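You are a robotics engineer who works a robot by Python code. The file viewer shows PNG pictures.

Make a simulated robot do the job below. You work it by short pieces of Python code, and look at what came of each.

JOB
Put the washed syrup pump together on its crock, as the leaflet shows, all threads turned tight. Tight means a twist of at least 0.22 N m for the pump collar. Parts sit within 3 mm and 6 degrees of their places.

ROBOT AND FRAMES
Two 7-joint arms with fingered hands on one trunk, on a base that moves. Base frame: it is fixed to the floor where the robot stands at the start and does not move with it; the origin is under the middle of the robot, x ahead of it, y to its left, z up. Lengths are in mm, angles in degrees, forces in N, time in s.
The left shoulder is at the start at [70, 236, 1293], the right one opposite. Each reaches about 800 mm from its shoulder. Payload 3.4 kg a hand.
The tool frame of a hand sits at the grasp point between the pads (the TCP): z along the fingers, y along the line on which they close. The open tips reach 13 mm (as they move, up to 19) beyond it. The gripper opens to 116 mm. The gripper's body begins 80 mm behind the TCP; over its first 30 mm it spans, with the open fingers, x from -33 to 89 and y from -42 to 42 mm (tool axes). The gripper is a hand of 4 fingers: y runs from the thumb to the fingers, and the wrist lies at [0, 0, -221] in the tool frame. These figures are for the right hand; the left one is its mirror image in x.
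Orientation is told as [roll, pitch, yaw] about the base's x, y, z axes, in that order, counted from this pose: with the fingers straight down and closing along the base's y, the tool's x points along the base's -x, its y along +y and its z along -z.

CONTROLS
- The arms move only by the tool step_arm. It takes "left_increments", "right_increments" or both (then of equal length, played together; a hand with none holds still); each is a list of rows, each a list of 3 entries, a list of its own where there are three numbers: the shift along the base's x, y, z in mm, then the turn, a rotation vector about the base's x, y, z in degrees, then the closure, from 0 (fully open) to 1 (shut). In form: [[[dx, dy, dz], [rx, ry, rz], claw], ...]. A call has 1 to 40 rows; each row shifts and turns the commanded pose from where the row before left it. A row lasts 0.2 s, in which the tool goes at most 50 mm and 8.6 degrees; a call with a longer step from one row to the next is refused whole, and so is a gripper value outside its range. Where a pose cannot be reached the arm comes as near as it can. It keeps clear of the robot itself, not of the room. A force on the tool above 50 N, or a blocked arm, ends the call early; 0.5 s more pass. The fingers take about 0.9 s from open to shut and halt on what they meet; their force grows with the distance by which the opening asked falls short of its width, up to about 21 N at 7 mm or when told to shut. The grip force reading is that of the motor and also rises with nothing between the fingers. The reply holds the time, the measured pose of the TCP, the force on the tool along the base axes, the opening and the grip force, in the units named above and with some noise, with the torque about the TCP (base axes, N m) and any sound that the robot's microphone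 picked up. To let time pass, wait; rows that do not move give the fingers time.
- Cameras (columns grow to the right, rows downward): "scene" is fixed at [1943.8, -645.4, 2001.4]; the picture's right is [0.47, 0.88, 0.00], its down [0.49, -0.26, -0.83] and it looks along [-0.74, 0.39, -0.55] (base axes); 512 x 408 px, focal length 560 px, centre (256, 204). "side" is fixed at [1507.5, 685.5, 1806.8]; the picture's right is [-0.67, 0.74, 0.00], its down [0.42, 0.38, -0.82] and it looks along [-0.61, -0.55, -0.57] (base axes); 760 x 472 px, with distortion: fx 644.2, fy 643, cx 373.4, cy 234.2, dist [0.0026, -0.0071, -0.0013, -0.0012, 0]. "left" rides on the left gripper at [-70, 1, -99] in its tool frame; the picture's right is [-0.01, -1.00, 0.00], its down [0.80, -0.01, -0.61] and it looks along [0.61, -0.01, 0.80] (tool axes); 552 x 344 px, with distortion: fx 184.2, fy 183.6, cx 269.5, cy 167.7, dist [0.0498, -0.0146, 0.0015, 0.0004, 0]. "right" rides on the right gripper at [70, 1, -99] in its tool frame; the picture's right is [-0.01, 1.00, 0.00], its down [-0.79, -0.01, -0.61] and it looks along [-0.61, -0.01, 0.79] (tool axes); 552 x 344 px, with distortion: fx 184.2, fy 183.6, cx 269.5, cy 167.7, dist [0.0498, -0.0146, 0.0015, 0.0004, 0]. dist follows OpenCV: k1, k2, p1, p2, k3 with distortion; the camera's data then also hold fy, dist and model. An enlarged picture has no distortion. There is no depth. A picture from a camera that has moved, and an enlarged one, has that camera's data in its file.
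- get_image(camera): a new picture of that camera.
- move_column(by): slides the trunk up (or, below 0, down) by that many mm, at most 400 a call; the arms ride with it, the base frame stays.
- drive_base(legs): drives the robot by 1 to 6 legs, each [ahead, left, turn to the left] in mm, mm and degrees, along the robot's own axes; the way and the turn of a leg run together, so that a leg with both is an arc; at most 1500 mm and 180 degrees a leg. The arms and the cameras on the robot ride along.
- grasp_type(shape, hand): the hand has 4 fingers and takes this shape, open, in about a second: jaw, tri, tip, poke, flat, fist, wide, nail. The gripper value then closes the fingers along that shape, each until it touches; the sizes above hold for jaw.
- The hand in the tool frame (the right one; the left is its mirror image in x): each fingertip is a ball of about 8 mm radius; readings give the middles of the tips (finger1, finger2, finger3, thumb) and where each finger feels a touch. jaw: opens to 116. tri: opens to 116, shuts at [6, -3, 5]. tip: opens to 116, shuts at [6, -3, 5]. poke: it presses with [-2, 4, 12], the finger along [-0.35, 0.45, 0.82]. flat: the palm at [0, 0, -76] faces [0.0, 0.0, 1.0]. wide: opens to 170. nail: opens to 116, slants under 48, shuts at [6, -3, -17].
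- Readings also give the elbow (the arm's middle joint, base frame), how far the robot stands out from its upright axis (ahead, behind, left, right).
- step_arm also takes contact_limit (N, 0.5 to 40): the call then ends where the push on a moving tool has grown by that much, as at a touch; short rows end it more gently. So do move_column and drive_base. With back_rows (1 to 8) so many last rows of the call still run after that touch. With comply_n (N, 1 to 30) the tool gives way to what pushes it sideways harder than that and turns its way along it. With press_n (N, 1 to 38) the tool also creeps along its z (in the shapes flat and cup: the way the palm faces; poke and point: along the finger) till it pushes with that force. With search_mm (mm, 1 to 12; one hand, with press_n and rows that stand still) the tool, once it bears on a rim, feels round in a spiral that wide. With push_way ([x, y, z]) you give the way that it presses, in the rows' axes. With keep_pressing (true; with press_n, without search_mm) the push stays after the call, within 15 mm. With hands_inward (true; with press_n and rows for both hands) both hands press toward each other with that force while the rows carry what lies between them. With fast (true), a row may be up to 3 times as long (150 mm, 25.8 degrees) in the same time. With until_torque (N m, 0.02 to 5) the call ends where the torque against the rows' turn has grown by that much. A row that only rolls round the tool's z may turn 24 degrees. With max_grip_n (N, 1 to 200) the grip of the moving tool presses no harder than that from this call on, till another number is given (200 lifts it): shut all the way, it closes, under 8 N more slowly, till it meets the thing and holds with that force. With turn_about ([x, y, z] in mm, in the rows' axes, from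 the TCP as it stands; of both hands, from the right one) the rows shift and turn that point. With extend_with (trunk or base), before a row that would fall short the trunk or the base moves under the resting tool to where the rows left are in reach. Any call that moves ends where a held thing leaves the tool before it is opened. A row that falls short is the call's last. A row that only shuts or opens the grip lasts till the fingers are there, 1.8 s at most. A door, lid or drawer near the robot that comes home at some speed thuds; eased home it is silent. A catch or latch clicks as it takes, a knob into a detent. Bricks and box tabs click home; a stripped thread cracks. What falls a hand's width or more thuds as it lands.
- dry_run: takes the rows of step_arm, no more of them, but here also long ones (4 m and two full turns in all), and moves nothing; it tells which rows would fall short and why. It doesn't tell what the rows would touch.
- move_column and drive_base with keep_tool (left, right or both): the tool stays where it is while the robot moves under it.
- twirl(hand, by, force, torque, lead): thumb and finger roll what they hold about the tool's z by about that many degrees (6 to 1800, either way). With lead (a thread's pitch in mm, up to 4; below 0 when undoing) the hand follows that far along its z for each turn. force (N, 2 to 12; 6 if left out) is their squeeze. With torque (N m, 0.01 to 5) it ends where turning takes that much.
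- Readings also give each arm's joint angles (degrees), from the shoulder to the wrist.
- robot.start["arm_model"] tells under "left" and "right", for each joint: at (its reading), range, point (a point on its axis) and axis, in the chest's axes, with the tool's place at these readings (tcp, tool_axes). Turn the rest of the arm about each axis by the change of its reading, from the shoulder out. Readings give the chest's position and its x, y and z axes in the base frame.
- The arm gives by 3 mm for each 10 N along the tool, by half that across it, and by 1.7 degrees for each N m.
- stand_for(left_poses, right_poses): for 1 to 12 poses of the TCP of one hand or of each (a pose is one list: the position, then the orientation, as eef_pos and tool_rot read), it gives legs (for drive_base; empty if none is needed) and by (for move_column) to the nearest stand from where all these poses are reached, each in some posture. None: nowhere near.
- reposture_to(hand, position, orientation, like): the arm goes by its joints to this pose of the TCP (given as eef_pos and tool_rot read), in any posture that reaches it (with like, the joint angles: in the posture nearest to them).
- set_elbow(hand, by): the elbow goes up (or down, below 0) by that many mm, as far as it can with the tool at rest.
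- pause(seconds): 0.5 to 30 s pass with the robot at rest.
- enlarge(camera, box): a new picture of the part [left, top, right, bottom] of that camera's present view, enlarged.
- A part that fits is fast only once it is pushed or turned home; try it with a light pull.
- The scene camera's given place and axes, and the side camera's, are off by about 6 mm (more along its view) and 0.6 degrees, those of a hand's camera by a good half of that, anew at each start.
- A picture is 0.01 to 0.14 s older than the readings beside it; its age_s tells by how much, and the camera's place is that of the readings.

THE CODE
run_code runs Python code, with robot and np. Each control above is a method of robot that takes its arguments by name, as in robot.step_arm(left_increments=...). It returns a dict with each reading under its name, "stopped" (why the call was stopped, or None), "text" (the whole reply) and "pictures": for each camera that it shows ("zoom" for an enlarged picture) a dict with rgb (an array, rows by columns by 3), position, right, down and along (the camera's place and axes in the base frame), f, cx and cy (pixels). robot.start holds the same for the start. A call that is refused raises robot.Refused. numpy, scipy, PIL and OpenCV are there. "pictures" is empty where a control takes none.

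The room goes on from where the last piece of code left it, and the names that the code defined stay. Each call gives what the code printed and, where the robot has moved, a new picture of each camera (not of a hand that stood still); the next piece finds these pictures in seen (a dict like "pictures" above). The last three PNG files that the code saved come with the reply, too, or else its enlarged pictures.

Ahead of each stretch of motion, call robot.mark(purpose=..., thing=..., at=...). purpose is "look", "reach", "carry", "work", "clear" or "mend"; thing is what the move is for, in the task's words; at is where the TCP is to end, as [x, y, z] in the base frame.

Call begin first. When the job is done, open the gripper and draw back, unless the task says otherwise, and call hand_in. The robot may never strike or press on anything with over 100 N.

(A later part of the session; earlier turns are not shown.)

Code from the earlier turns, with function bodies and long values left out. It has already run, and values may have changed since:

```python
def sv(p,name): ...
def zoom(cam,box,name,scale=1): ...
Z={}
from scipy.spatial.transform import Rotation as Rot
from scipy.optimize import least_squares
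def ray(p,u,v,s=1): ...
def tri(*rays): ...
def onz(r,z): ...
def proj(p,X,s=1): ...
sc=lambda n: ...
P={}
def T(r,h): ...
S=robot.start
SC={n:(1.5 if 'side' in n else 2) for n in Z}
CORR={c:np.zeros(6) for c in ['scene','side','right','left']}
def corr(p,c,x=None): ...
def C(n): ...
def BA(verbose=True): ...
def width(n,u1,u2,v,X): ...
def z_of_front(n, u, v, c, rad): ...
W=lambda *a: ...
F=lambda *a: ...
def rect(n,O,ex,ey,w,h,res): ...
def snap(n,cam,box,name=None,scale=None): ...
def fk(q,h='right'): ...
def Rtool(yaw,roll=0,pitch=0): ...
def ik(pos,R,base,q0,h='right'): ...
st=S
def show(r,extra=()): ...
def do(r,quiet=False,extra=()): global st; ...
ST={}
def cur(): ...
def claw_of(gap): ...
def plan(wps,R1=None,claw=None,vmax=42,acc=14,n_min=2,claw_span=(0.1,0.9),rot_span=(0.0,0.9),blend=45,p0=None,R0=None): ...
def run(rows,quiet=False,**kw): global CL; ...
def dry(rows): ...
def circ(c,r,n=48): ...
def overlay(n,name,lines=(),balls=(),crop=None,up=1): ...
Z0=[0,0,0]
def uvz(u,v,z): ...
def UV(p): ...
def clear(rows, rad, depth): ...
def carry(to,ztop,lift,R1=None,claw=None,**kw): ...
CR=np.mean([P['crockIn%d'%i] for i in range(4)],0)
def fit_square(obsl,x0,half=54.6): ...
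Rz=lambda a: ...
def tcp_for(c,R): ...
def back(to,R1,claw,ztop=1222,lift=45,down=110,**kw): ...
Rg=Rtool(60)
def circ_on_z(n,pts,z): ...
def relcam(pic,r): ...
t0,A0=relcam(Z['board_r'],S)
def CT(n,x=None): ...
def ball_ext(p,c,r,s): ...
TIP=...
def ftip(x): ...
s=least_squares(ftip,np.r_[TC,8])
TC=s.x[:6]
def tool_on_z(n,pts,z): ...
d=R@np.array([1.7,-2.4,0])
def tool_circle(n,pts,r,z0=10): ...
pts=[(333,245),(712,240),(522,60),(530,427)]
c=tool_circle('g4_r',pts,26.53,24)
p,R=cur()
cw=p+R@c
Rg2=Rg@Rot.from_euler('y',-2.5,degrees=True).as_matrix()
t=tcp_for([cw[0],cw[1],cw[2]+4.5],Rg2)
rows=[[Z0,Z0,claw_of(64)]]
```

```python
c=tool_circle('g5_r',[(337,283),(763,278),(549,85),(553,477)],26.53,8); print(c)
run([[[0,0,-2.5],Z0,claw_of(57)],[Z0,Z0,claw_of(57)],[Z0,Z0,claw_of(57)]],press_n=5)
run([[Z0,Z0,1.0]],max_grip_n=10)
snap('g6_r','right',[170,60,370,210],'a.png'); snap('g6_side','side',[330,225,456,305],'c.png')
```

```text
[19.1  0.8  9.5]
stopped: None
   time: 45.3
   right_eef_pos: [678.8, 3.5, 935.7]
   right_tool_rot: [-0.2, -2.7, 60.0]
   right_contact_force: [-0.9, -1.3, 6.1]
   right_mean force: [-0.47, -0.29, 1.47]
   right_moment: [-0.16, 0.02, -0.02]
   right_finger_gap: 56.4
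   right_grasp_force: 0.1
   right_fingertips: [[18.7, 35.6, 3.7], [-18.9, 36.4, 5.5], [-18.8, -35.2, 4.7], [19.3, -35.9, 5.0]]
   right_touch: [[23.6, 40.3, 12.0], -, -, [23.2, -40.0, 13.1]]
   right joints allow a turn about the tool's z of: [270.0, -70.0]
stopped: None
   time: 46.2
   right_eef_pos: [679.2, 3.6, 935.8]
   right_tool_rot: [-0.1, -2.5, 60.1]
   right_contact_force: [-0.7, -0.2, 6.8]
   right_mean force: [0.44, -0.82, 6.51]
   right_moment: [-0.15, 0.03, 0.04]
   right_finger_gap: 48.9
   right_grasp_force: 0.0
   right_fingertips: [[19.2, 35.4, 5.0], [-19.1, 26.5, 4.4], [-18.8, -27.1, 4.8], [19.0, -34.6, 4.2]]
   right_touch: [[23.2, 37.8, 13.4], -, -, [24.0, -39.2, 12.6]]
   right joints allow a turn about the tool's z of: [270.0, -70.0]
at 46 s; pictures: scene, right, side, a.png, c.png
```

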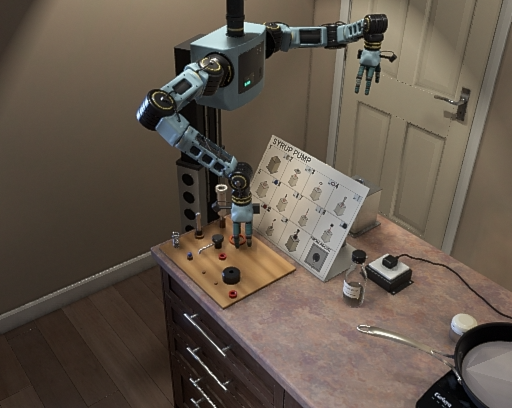

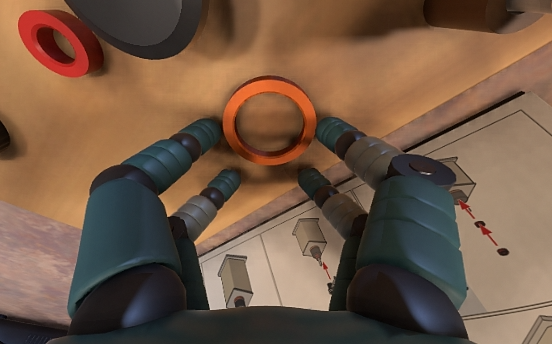

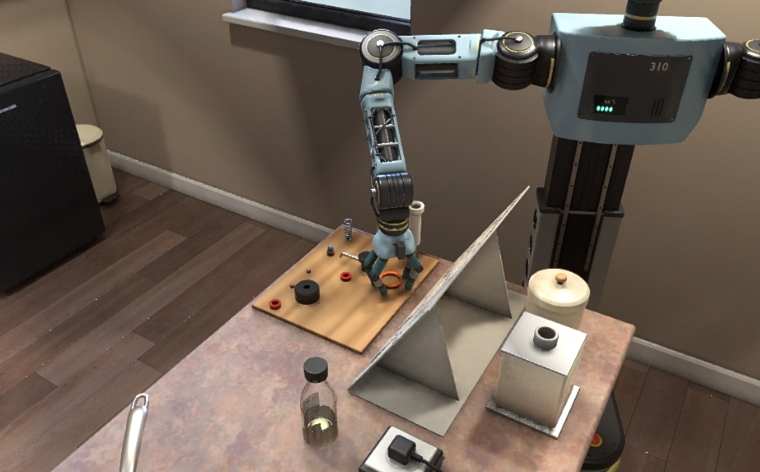

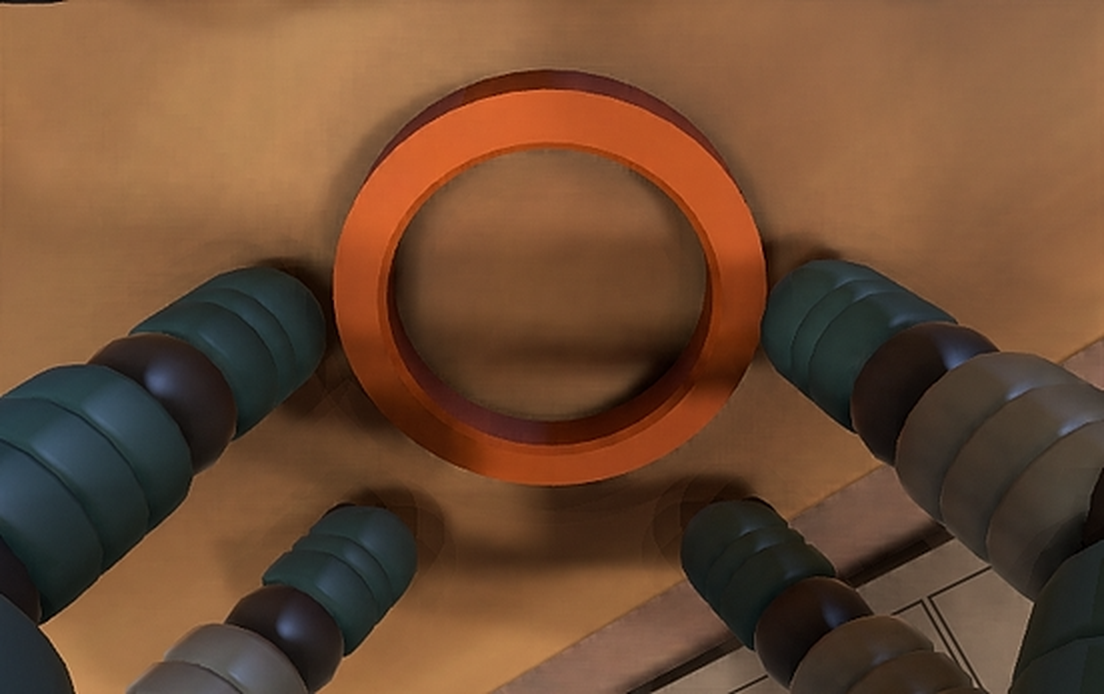

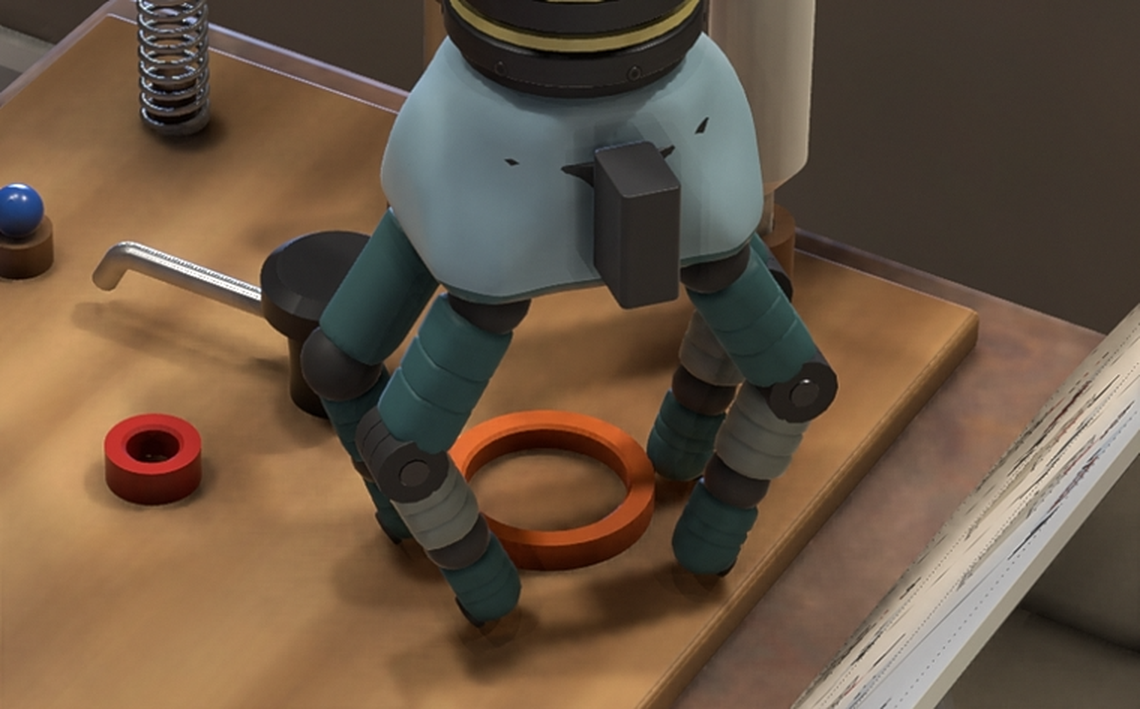

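```python
run([[Z0,Z0,1.0]]*5)
snap('g6_r','right',[170,60,370,210],'a.png'); snap('g6_side','side',[330,225,456,305],'c.png')
```

```text
stopped: None
   time: 47.8
   right_eef_pos: [678.9, 3.8, 935.8]
   right_tool_rot: [-0.1, -2.5, 60.1]
   right_contact_force: [-0.1, -0.2, 4.9]
   right_mean force: [0.12, -0.79, 6.2]
   right_moment: [-0.06, 0.09, -0.04]
   right_finger_gap: 33.5
   right_grasp_force: 9.6
   right_fingertips: [[18.3, 34.2, 4.2], [-19.1, 6.6, 5.6], [-19.3, -5.6, 5.0], [19.8, -34.0, 4.9]]
   right_touch: [[22.6, 35.7, 12.8], -, -, [23.0, -36.2, 12.8]]
   right joints allow a turn about the tool's z of: [270.0, -70.0]
at 48 s; pictures: scene, right, side, a.png, c.png
```

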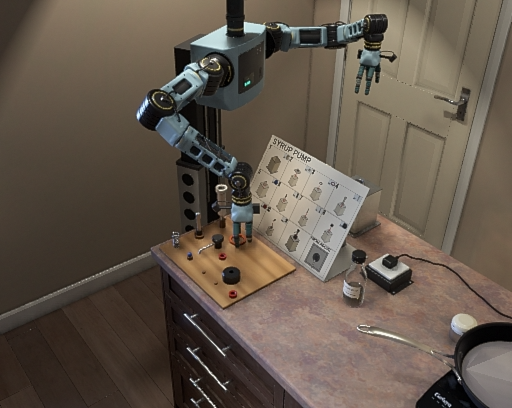

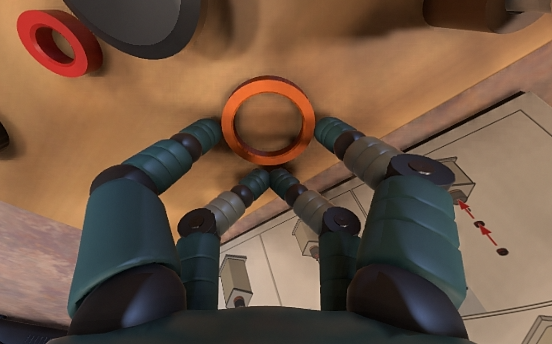

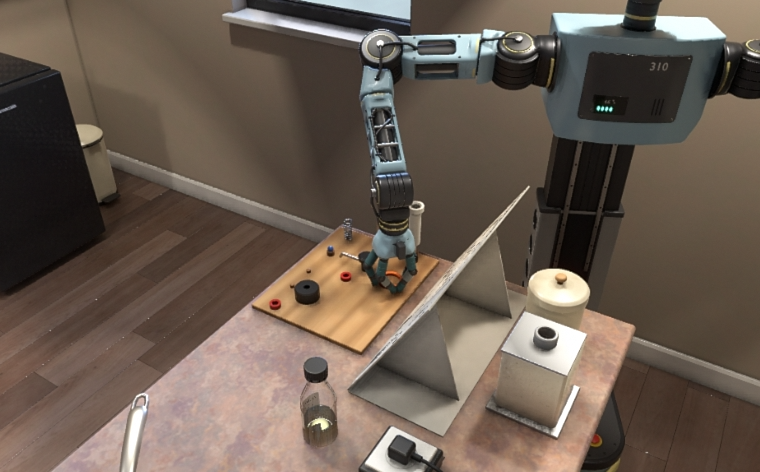

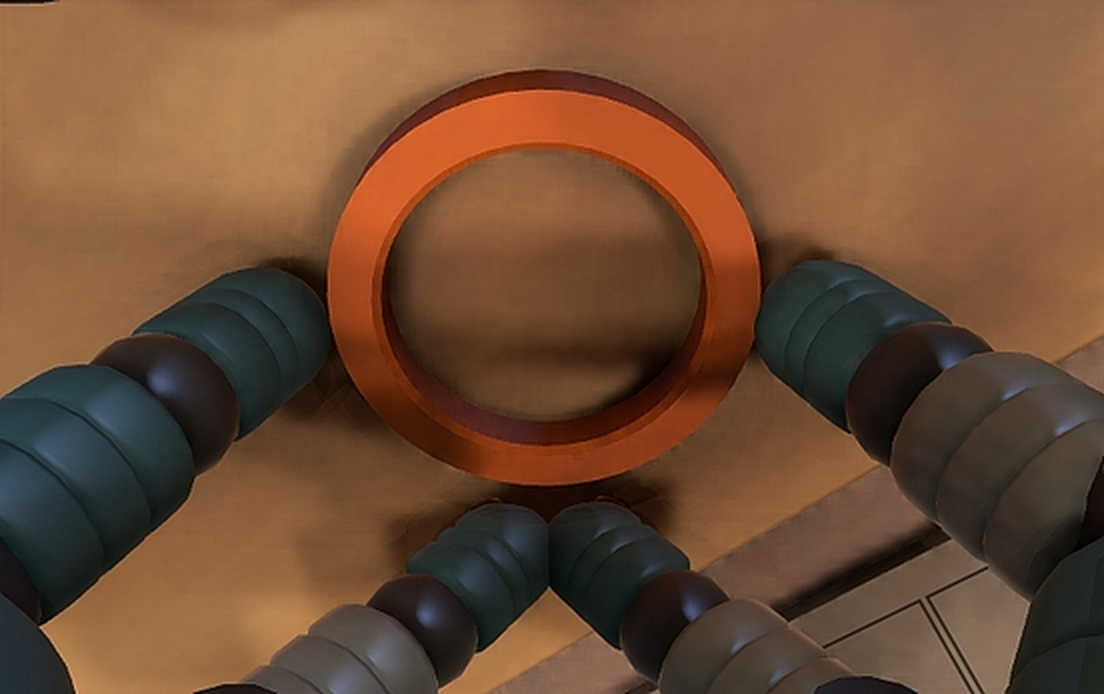

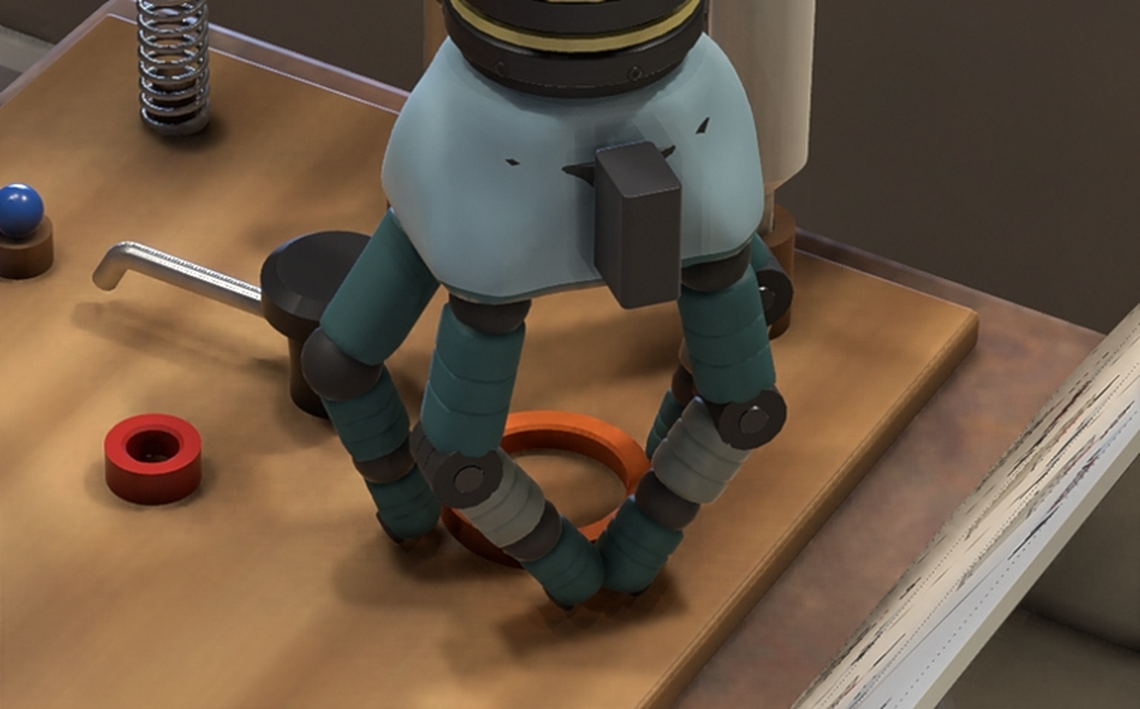

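```python
robot.mark(purpose='carry',thing='gasket',at=list(tcp_for([CR[0],CR[1],1061],Rg2)))
run([[[0,0,1.2],Z0,1.0],[[0,0,0.8],Z0,1.0],[[0,0,0.5],Z0,1.0],[Z0,Z0,1.0]])
snap('g7_r','right',[170,60,370,210],'a.png')
if st['right_fingertips'][0][1]>30:
    run([[[0,0,3],Z0,1.0],[[0,0,6],Z0,1.0],[[0,0,6],Z0,1.0]])
snap('g8_r','right',[170,60,370,210],'b.png'); snap('g8_side','side',[330,225,456,305],'c.png')
```

```text
stopped: None
   time: 49.3
   right_eef_pos: [679.5, 4.4, 936.7]
   right_tool_rot: [0.1, -2.6, 60.0]
   right_contact_force: [-2.4, 0.1, 2.0]
   right_moment: [-0.01, 0.06, -0.01]
   right_finger_gap: 30.6
   right_grasp_force: 5.6
   right_fingertips: [[19.0, 32.1, 4.4], [-19.1, 6.6, 5.6], [-19.3, -5.6, 5.0], [19.1, -32.1, 4.0]]
   right_touch: [[17.9, 25.6, 5.8], -, -, [18.6, -26.1, 6.0]]
   right joints allow a turn about the tool's z of: [270.0, -70.0]
stopped: stopped in row 3 (right hand): the held thing left the tool; the commanded pose is now the measured one
   time: 50.5
   right_eef_pos: [679.4, 3.0, 947.5]
   right_tool_rot: [0.1, -2.6, 60.0]
   right_contact_force: [-0.6, -0.7, 0.2]
   right_moment: [-0.03, 0.0, 0.0]
   right_finger_gap: 12.2
   right_grasp_force: 0.0
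   right_fingertips: [[18.9, 16.7, 4.3], [-18.8, 7.1, 5.7], [-19.0, -7.1, 6.4], [19.5, -18.7, 5.2]]
   right joints allow a turn about the tool's z of: [270.0, -70.0]
   stopped in row 3 (right hand): the held thing left the tool; the commanded pose is now the measured one
at 51 s; pictures: scene, right, side, a.png, b.png, c.png
```

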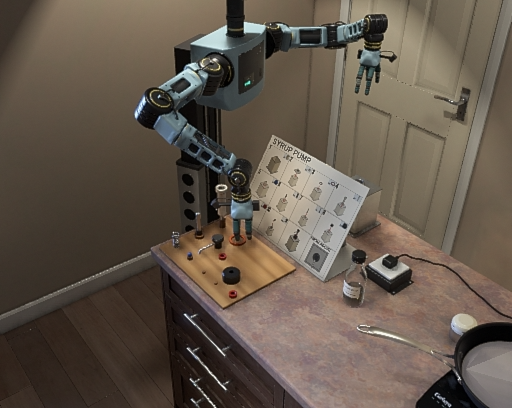

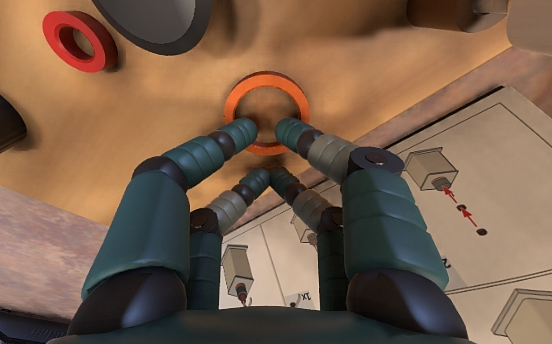

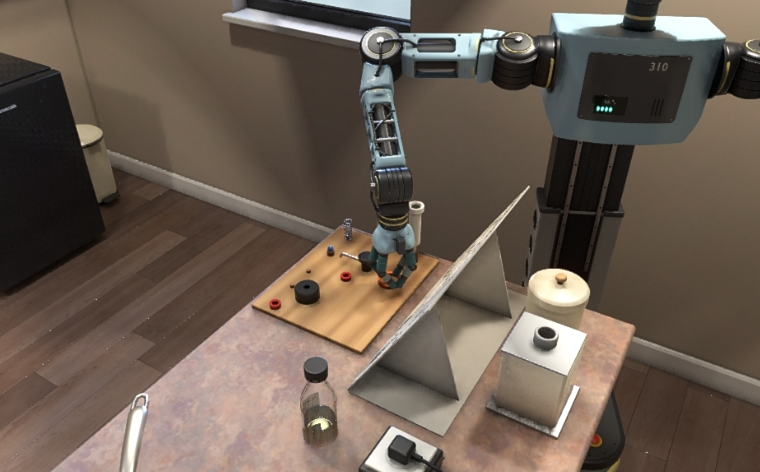

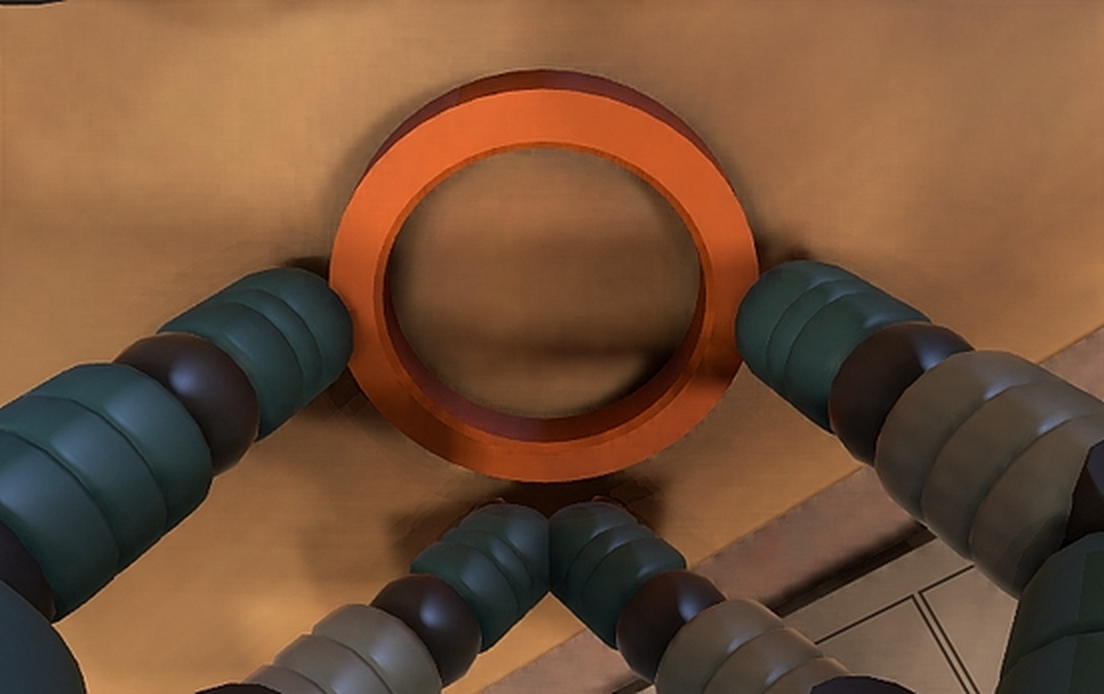

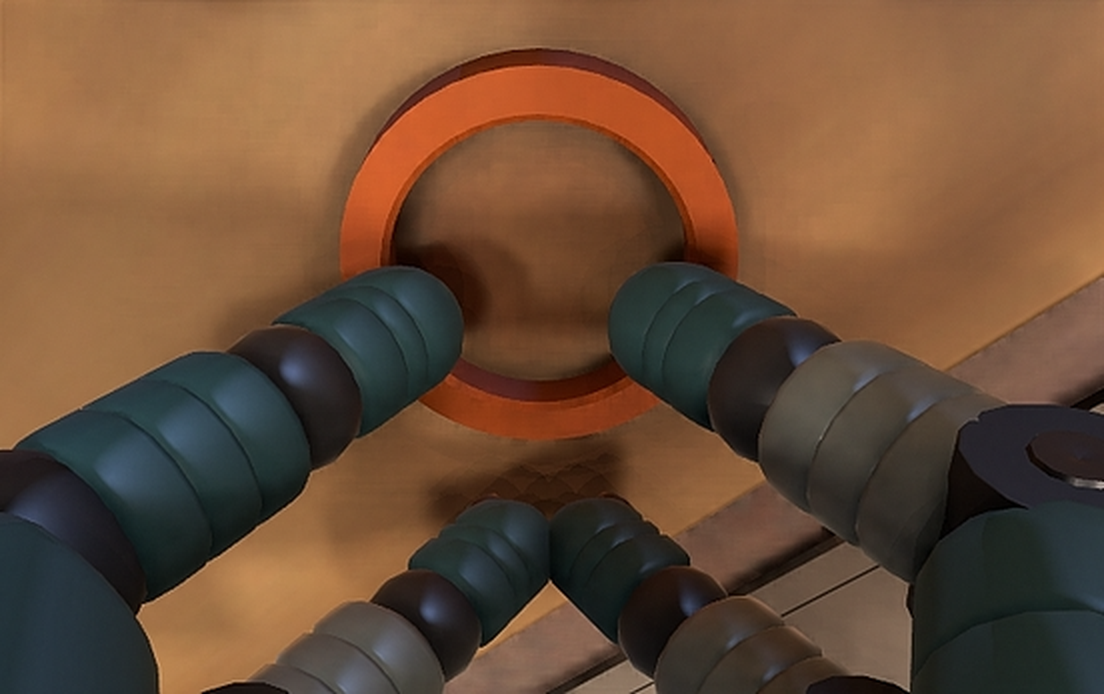

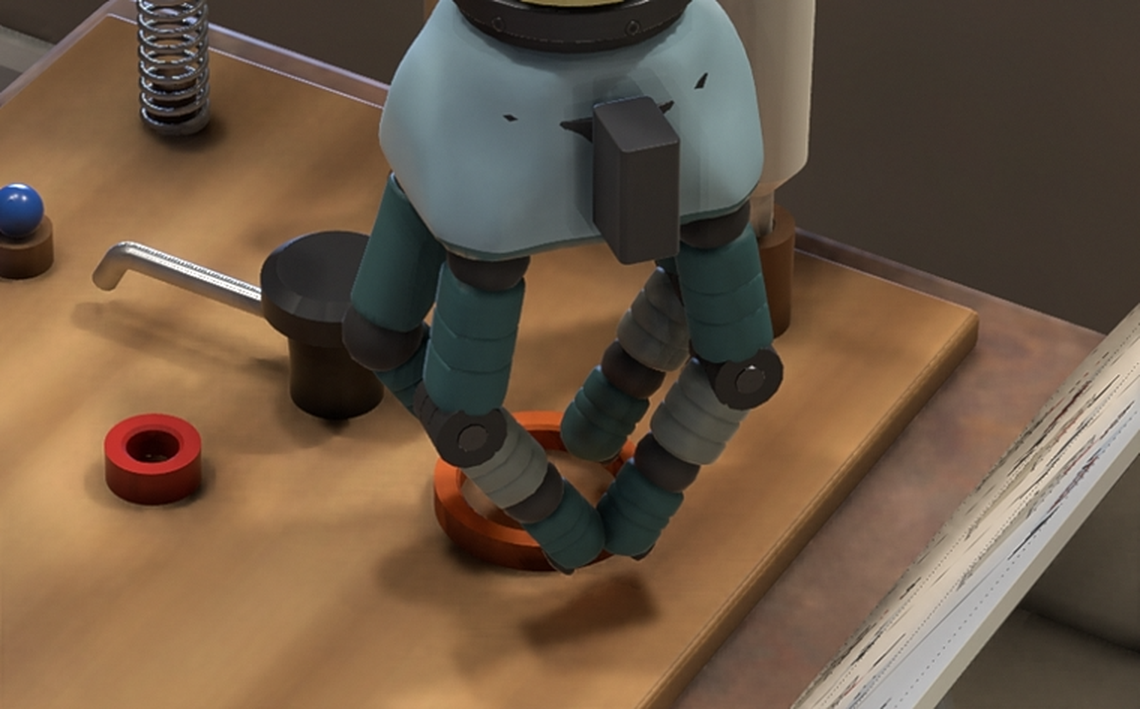

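```python
robot.mark(purpose='mend',thing='gasket',at=[679,3,920])
do(robot.grasp_type(shape='nail',hand='right'),True); CL=0.0
p,R=cur()
rv=Rot.from_matrix(Rg@R.T).as_rotvec(degrees=True)
run([[[0,0,1.5],(rv/2).tolist(),claw_of(85)],[[0,0,1.5],(rv/2).tolist(),claw_of(58)],[Z0,Z0,claw_of(58)]])
snap('g9_r','right',[150,60,390,240],'a.png'); snap('g9_side','side',[350,235,440,300],'b.png'); snap('g9_scene','scene',[205,195,290,263],'c.png')
```

```text
stopped: None
   time: 53.0
   right_eef_pos: [680.1, 3.2, 950.5]
   right_tool_rot: [0.0, -0.2, 60.0]
   right_contact_force: [0.7, -0.5, 0.4]
   right_moment: [-0.03, 0.02, -0.01]
   right_finger_gap: 60.4
   right_grasp_force: 1.9
   right_fingertips: [[18.3, 38.1, -4.7], [-19.0, 37.8, -4.6], [-18.8, -37.0, -6.2], [19.0, -36.7, -6.5]]
   right joints allow a turn about the tool's z of: [260.0, -70.0]
at 53 s; pictures: scene, right, side, a.png, b.png, c.png
```

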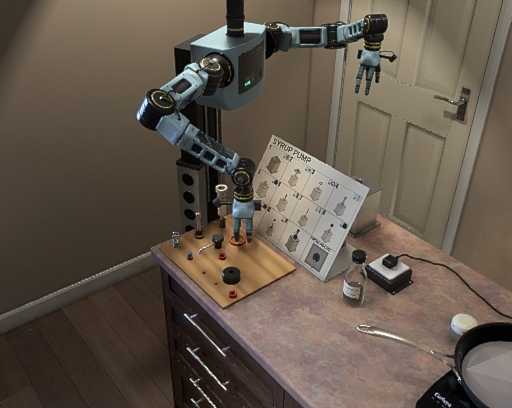

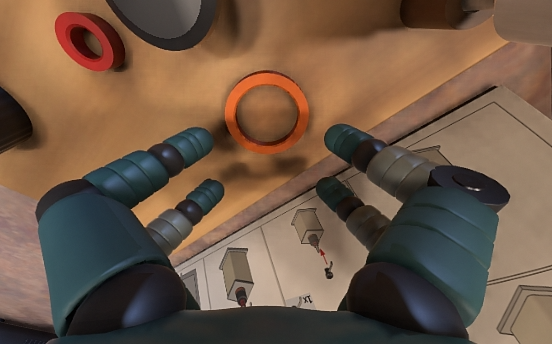

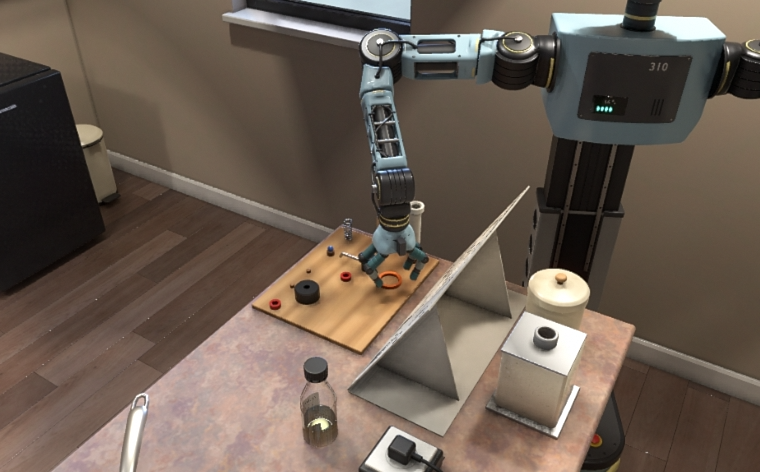

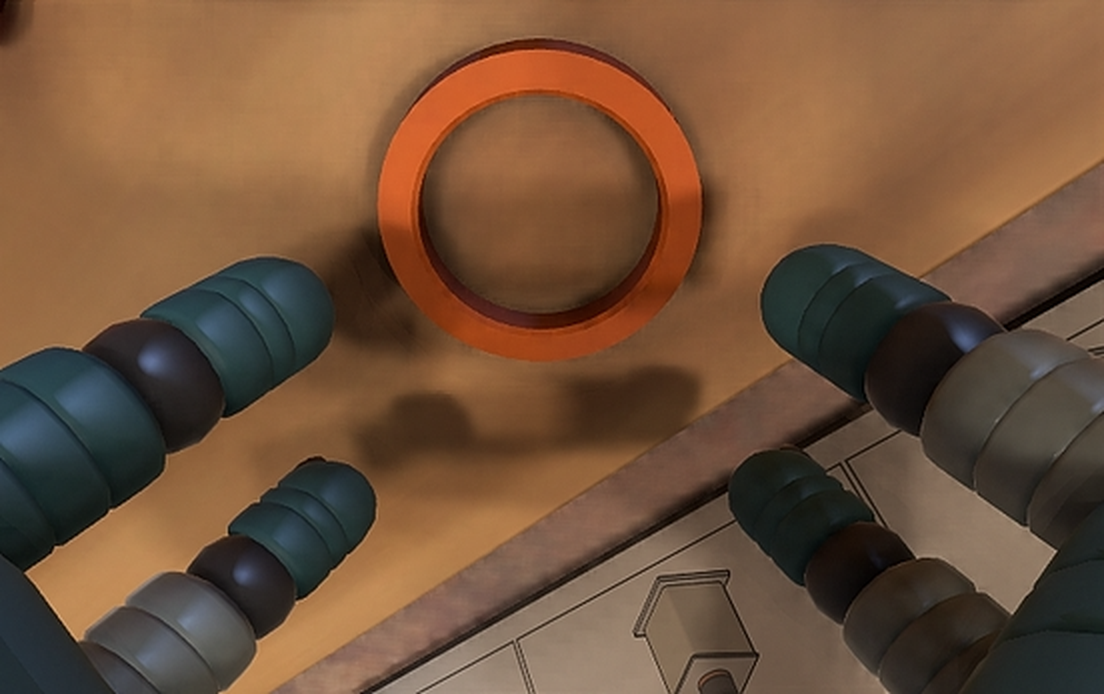

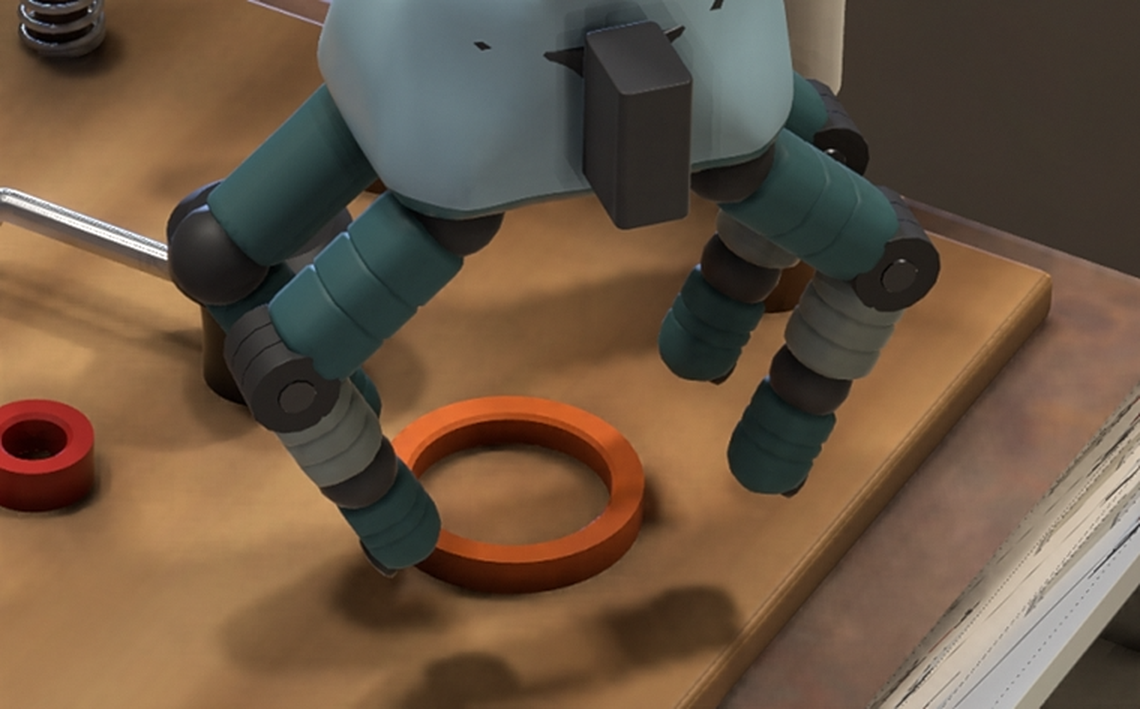

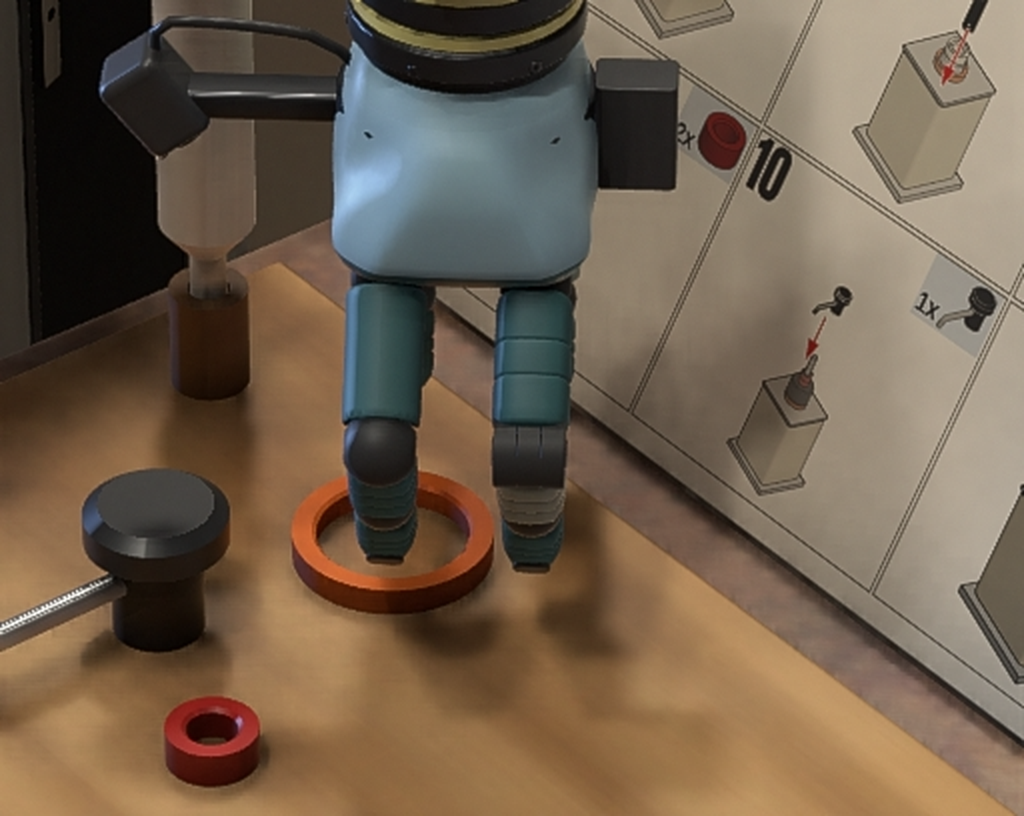

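```python
c=tool_circle('g9_r',[(378,205),(702,200),(538,50),(542,361)],26.53,21); p,R=cur(); cw=p+R@c; print(c,cw,UV(cw))
print('edge',UV(P['boardA']),UV(onz(ray(C('low_scene'),988,343,2),920.5)),[UV(onz(ray(C('g9_side'),*uv,1.5),920.5)) for uv in [(1048,272),(672,705)]],UV(P['leafBL']),UV(P['leafBR']))
do(robot.grasp_type(shape='jaw',hand='right'),True); CL=0.0
Rg3=Rtool(47); PIN=np.array([18.9,0,4.9])
t=tcp_for([cw[0],cw[1],933.2],Rg3); print(t)
run([[Z0,Z0,claw_of(70)]],True)
run(plan([t],Rg3,claw_of(59),vmax=8,acc=5,claw_span=(0,.7)))
snap('g10_r','right',[170,60,370,210],'a.png')
```

```text
[19.2 -0.9 21.5] [671.3 -13.8 929. ] [ 656.6 -140.5  929. ]
edge [527.8 -82.8 919.8] [866.8 -83.4 920.5] [array([527.5, -83.3, 920.5]), array([690. , -84.3, 920.5])] [536.  -51.7 912.3] [953.8 -56.1 914.7]
[684.2   0.  938.1]
stopped: None
   time: 56.6
   right_eef_pos: [683.0, -1.8, 937.7]
   right_tool_rot: [0.1, 0.1, 47.0]
   right_contact_force: [-0.6, -0.5, -0.1]
   right_moment: [0.02, 0.01, -0.03]
   right_finger_gap: 59.5
   right_grasp_force: 0.0
   right_fingertips: [[19.4, 37.0, 3.8], [-18.3, 36.9, 4.4], [-19.3, -36.7, 5.0], [18.8, -37.6, 5.3]]
   right joints allow a turn about the tool's z of: [250.0, -80.0]
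at 57 s; pictures: scene, right, side, a.png
```

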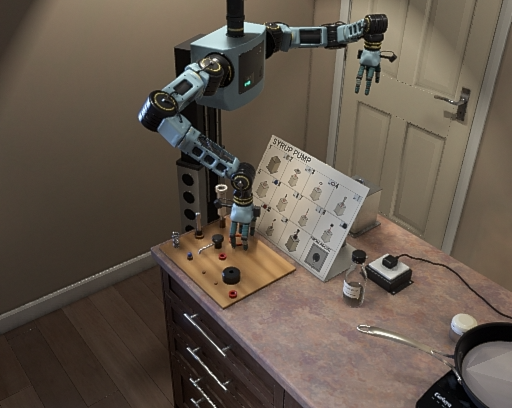

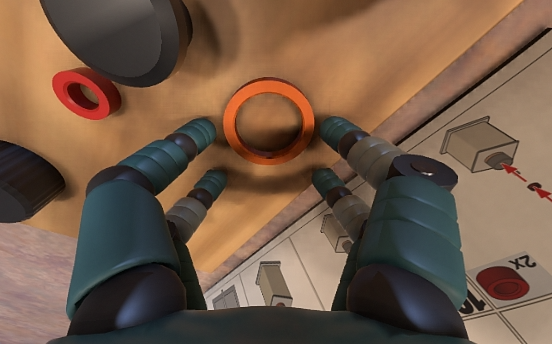

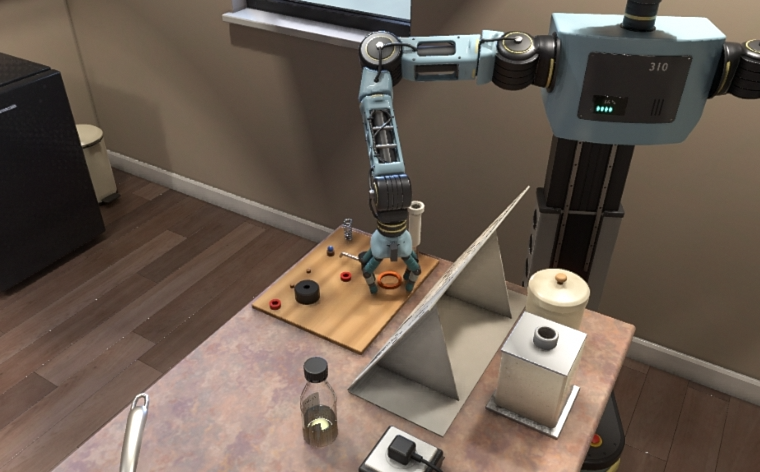

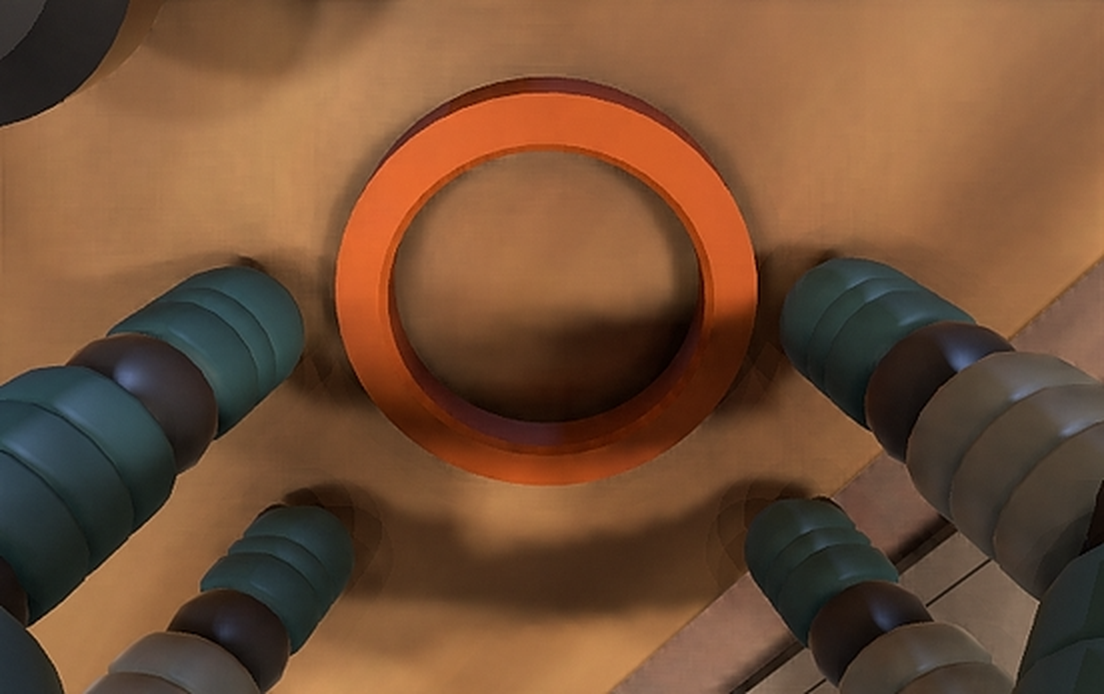

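```python
c=tool_circle('g10_r',[(335,290),(758,287),(546,93),(550,485)],26.53,8); print(c)
p,R=cur(); d=R@np.array([c[0]-18.9,c[1]-0.2,0])
run([[[d[0],d[1],-1.6],Z0,claw_of(55.5)],[Z0,Z0,claw_of(55.5)]],press_n=2.5,max_grip_n=200)
run([[Z0,Z0,claw_of(44)]]*4)
snap('g11_r','right',[170,60,370,210],'a.png')
```

```text
[18.3  0.4  8.9]
stopped: None
   time: 57.7
   right_eef_pos: [682.8, 1.3, 935.1]
   right_tool_rot: [0.0, 0.0, 47.1]
   right_contact_force: [0.5, -0.7, 3.5]
   right_moment: [-0.1, -0.03, 0.02]
   right_finger_gap: 55.3
   right_grasp_force: 0.1
   right_fingertips: [[19.6, 34.2, 5.4], [-18.7, 34.7, 4.1], [-19.6, -34.8, 4.4], [18.5, -36.1, 5.3]]
   right_touch: [[17.9, 37.4, 12.3], -, -, [16.7, -40.3, 12.9]]
   right joints allow a turn about the tool's z of: [250.0, -80.0]
stopped: None
   time: 59.1
   right_eef_pos: [682.7, 0.7, 936.6]
   right_tool_rot: [0.0, 0.3, 47.0]
   right_contact_force: [-0.2, 0.6, 6.3]
   right_mean force: [-0.25, -0.02, 5.09]
   right_moment: [-0.05, 0.05, -0.01]
   right_finger_gap: 43.1
   right_grasp_force: 2.4
   right_fingertips: [[20.0, 31.4, 4.2], [-19.2, 25.1, 4.3], [-19.0, -22.8, 3.8], [19.1, -31.2, 4.1]]
   right_touch: [[19.0, 26.1, 6.8], -, -, [17.6, -26.4, 6.8]]
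   right joints allow a turn about the tool's z of: [250.0, -80.0]
at 59 s; pictures: scene, right, side, a.png
```

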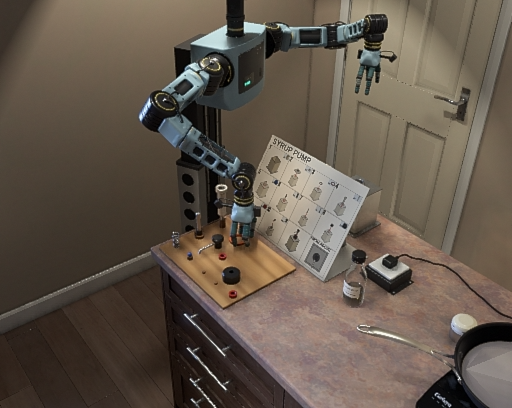

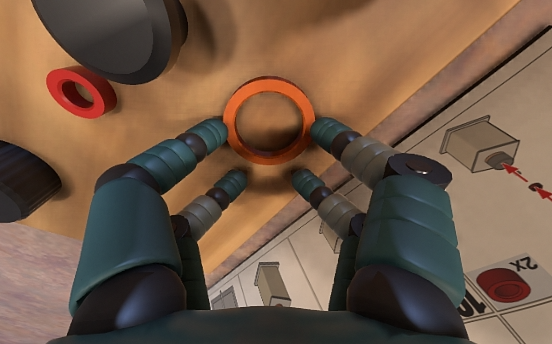

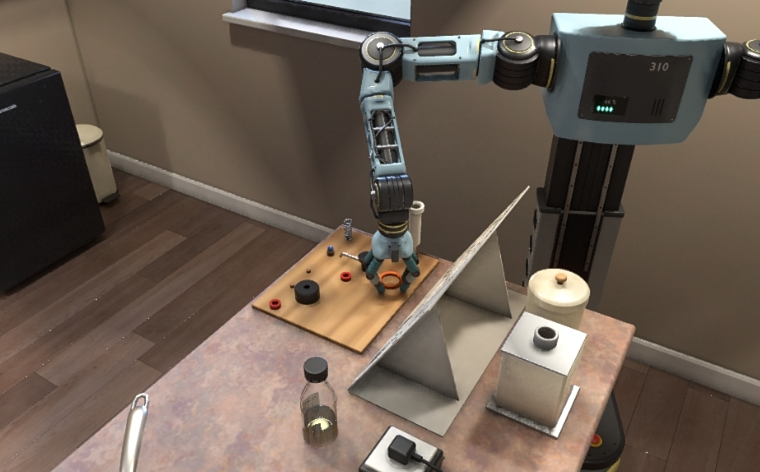

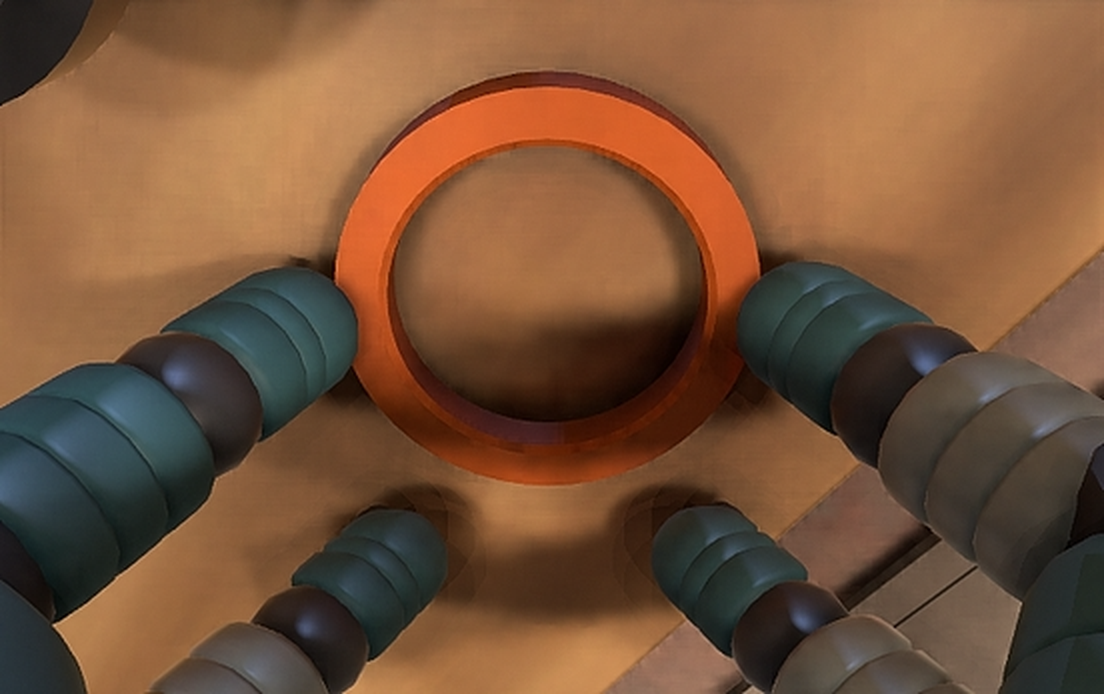

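```python
run([[Z0,Z0,claw_of(57)],[[0,0,0.7],Z0,claw_of(57)],[Z0,Z0,claw_of(57)]])
run([[Z0,Z0,claw_of(51.5)]]*3)
snap('g12_r','right',[170,60,370,210],'a.png')
```

```text
stopped: None
   time: 60.8
   right_eef_pos: [682.9, -0.0, 936.0]
   right_tool_rot: [0.1, 0.3, 47.0]
   right_contact_force: [0.4, -0.3, 0.3]
   right_moment: [0.0, 0.02, -0.03]
   right_finger_gap: 56.8
   right_grasp_force: 0.1
   right_fingertips: [[19.0, 37.2, 3.4], [-18.4, 36.8, 5.0], [-19.8, -36.4, 3.4], [18.9, -36.7, 4.9]]
   right joints allow a turn about the tool's z of: [250.0, -80.0]
stopped: None
   time: 62.2
   right_eef_pos: [682.8, -0.2, 936.0]
   right_tool_rot: [0.1, 0.3, 47.0]
   right_contact_force: [-0.6, -0.1, 0.3]
   right_mean force: [0.04, -0.32, 0.95]
   right_moment: [-0.03, 0.04, -0.02]
   right_finger_gap: 51.8
   right_grasp_force: 0.1
   right_fingertips: [[19.1, 34.7, 5.4], [-17.8, 32.4, 2.9], [-18.6, -34.2, 3.9], [18.1, -32.9, 4.9]]
   right joints allow a turn about the tool's z of: [250.0, -80.0]
at 62 s; pictures: scene, right, side, a.png
```

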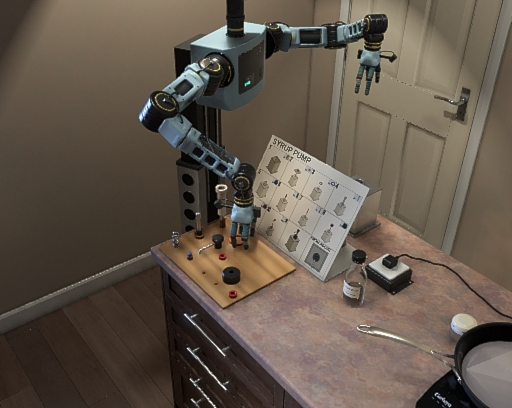

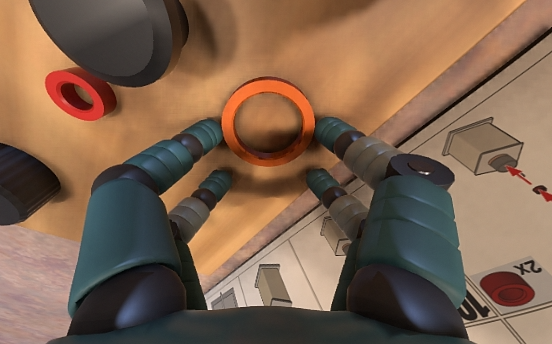

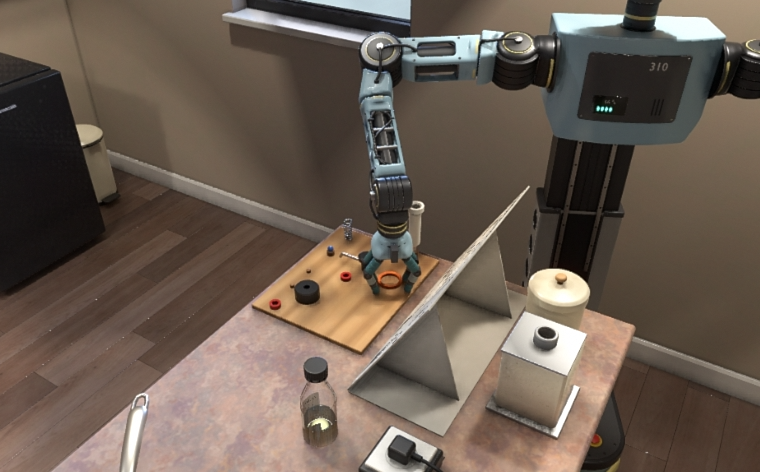

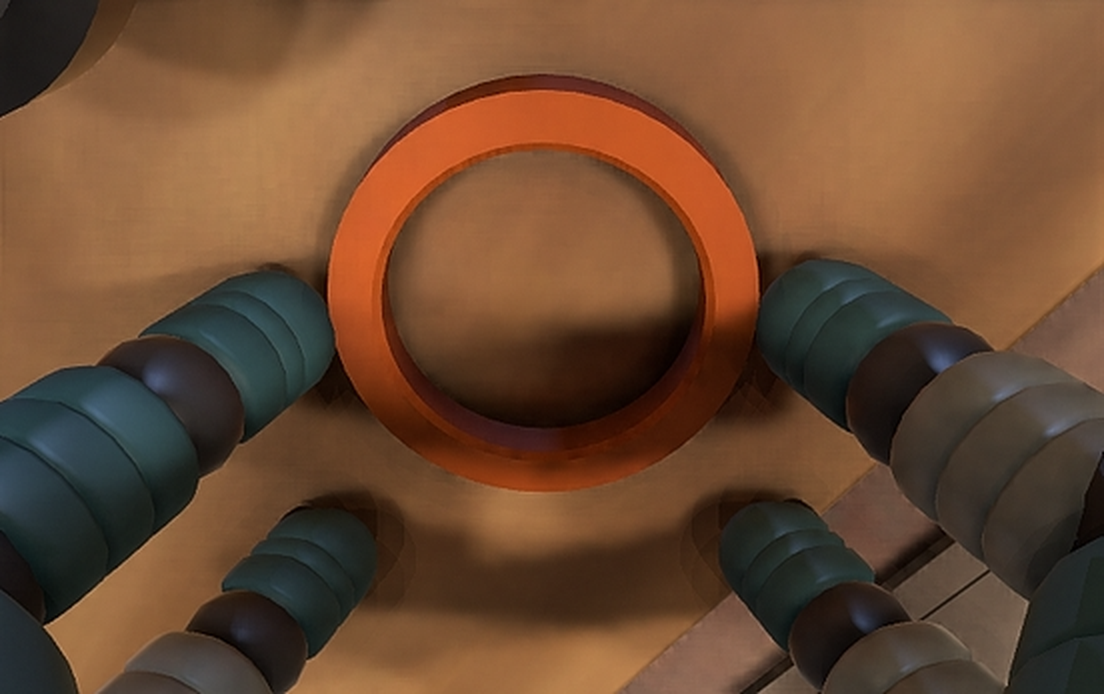

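```python
run([[Z0,Z0,claw_of(50)]]*3)
snap('g13_r','right',[170,60,370,210],'a.png')
run([[[0,0,2],Z0,CL],[[0,0,2],Z0,CL]])
snap('g14_r','right',[170,60,370,210],'b.png'); snap('g14_side','side',[350,235,440,300],'c.png')
```

```text
stopped: None
   time: 63.0
   right_eef_pos: [682.8, -0.2, 936.1]
   right_tool_rot: [0.1, 0.3, 47.0]
   right_contact_force: [0.4, 0.0, 0.7]
   right_mean force: [-0.08, 0.04, 0.57]
   right_moment: [0.02, -0.03, 0.01]
   right_finger_gap: 50.8
   right_grasp_force: 0.1
   right_fingertips: [[19.1, 34.7, 5.4], [-18.5, 33.2, 5.2], [-18.6, -32.8, 4.0], [18.1, -32.9, 4.9]]
   right_touch: [[16.6, 32.9, 9.3], -, -, [19.0, -29.7, 8.1]]
   right joints allow a turn about the tool's z of: [250.0, -80.0]
stopped: None
   time: 64.0
   right_eef_pos: [683.1, -1.0, 938.9]
   right_tool_rot: [0.1, 0.3, 47.0]
   right_contact_force: [-0.4, -0.3, -1.1]
   right_moment: [-0.01, 0.03, 0.01]
   right_finger_gap: 50.1
   right_grasp_force: 0.1
   right_fingertips: [[18.8, 33.1, 5.2], [-18.5, 33.2, 5.2], [-18.6, -32.8, 4.0], [18.4, -32.7, 5.5]]
   right_touch: [[18.6, 26.1, 5.9], -, -, [18.3, -25.8, 5.8]]
   right joints allow a turn about the tool's z of: [250.0, -80.0]
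at 64 s; pictures: scene, right, side, a.png, b.png, c.png
```

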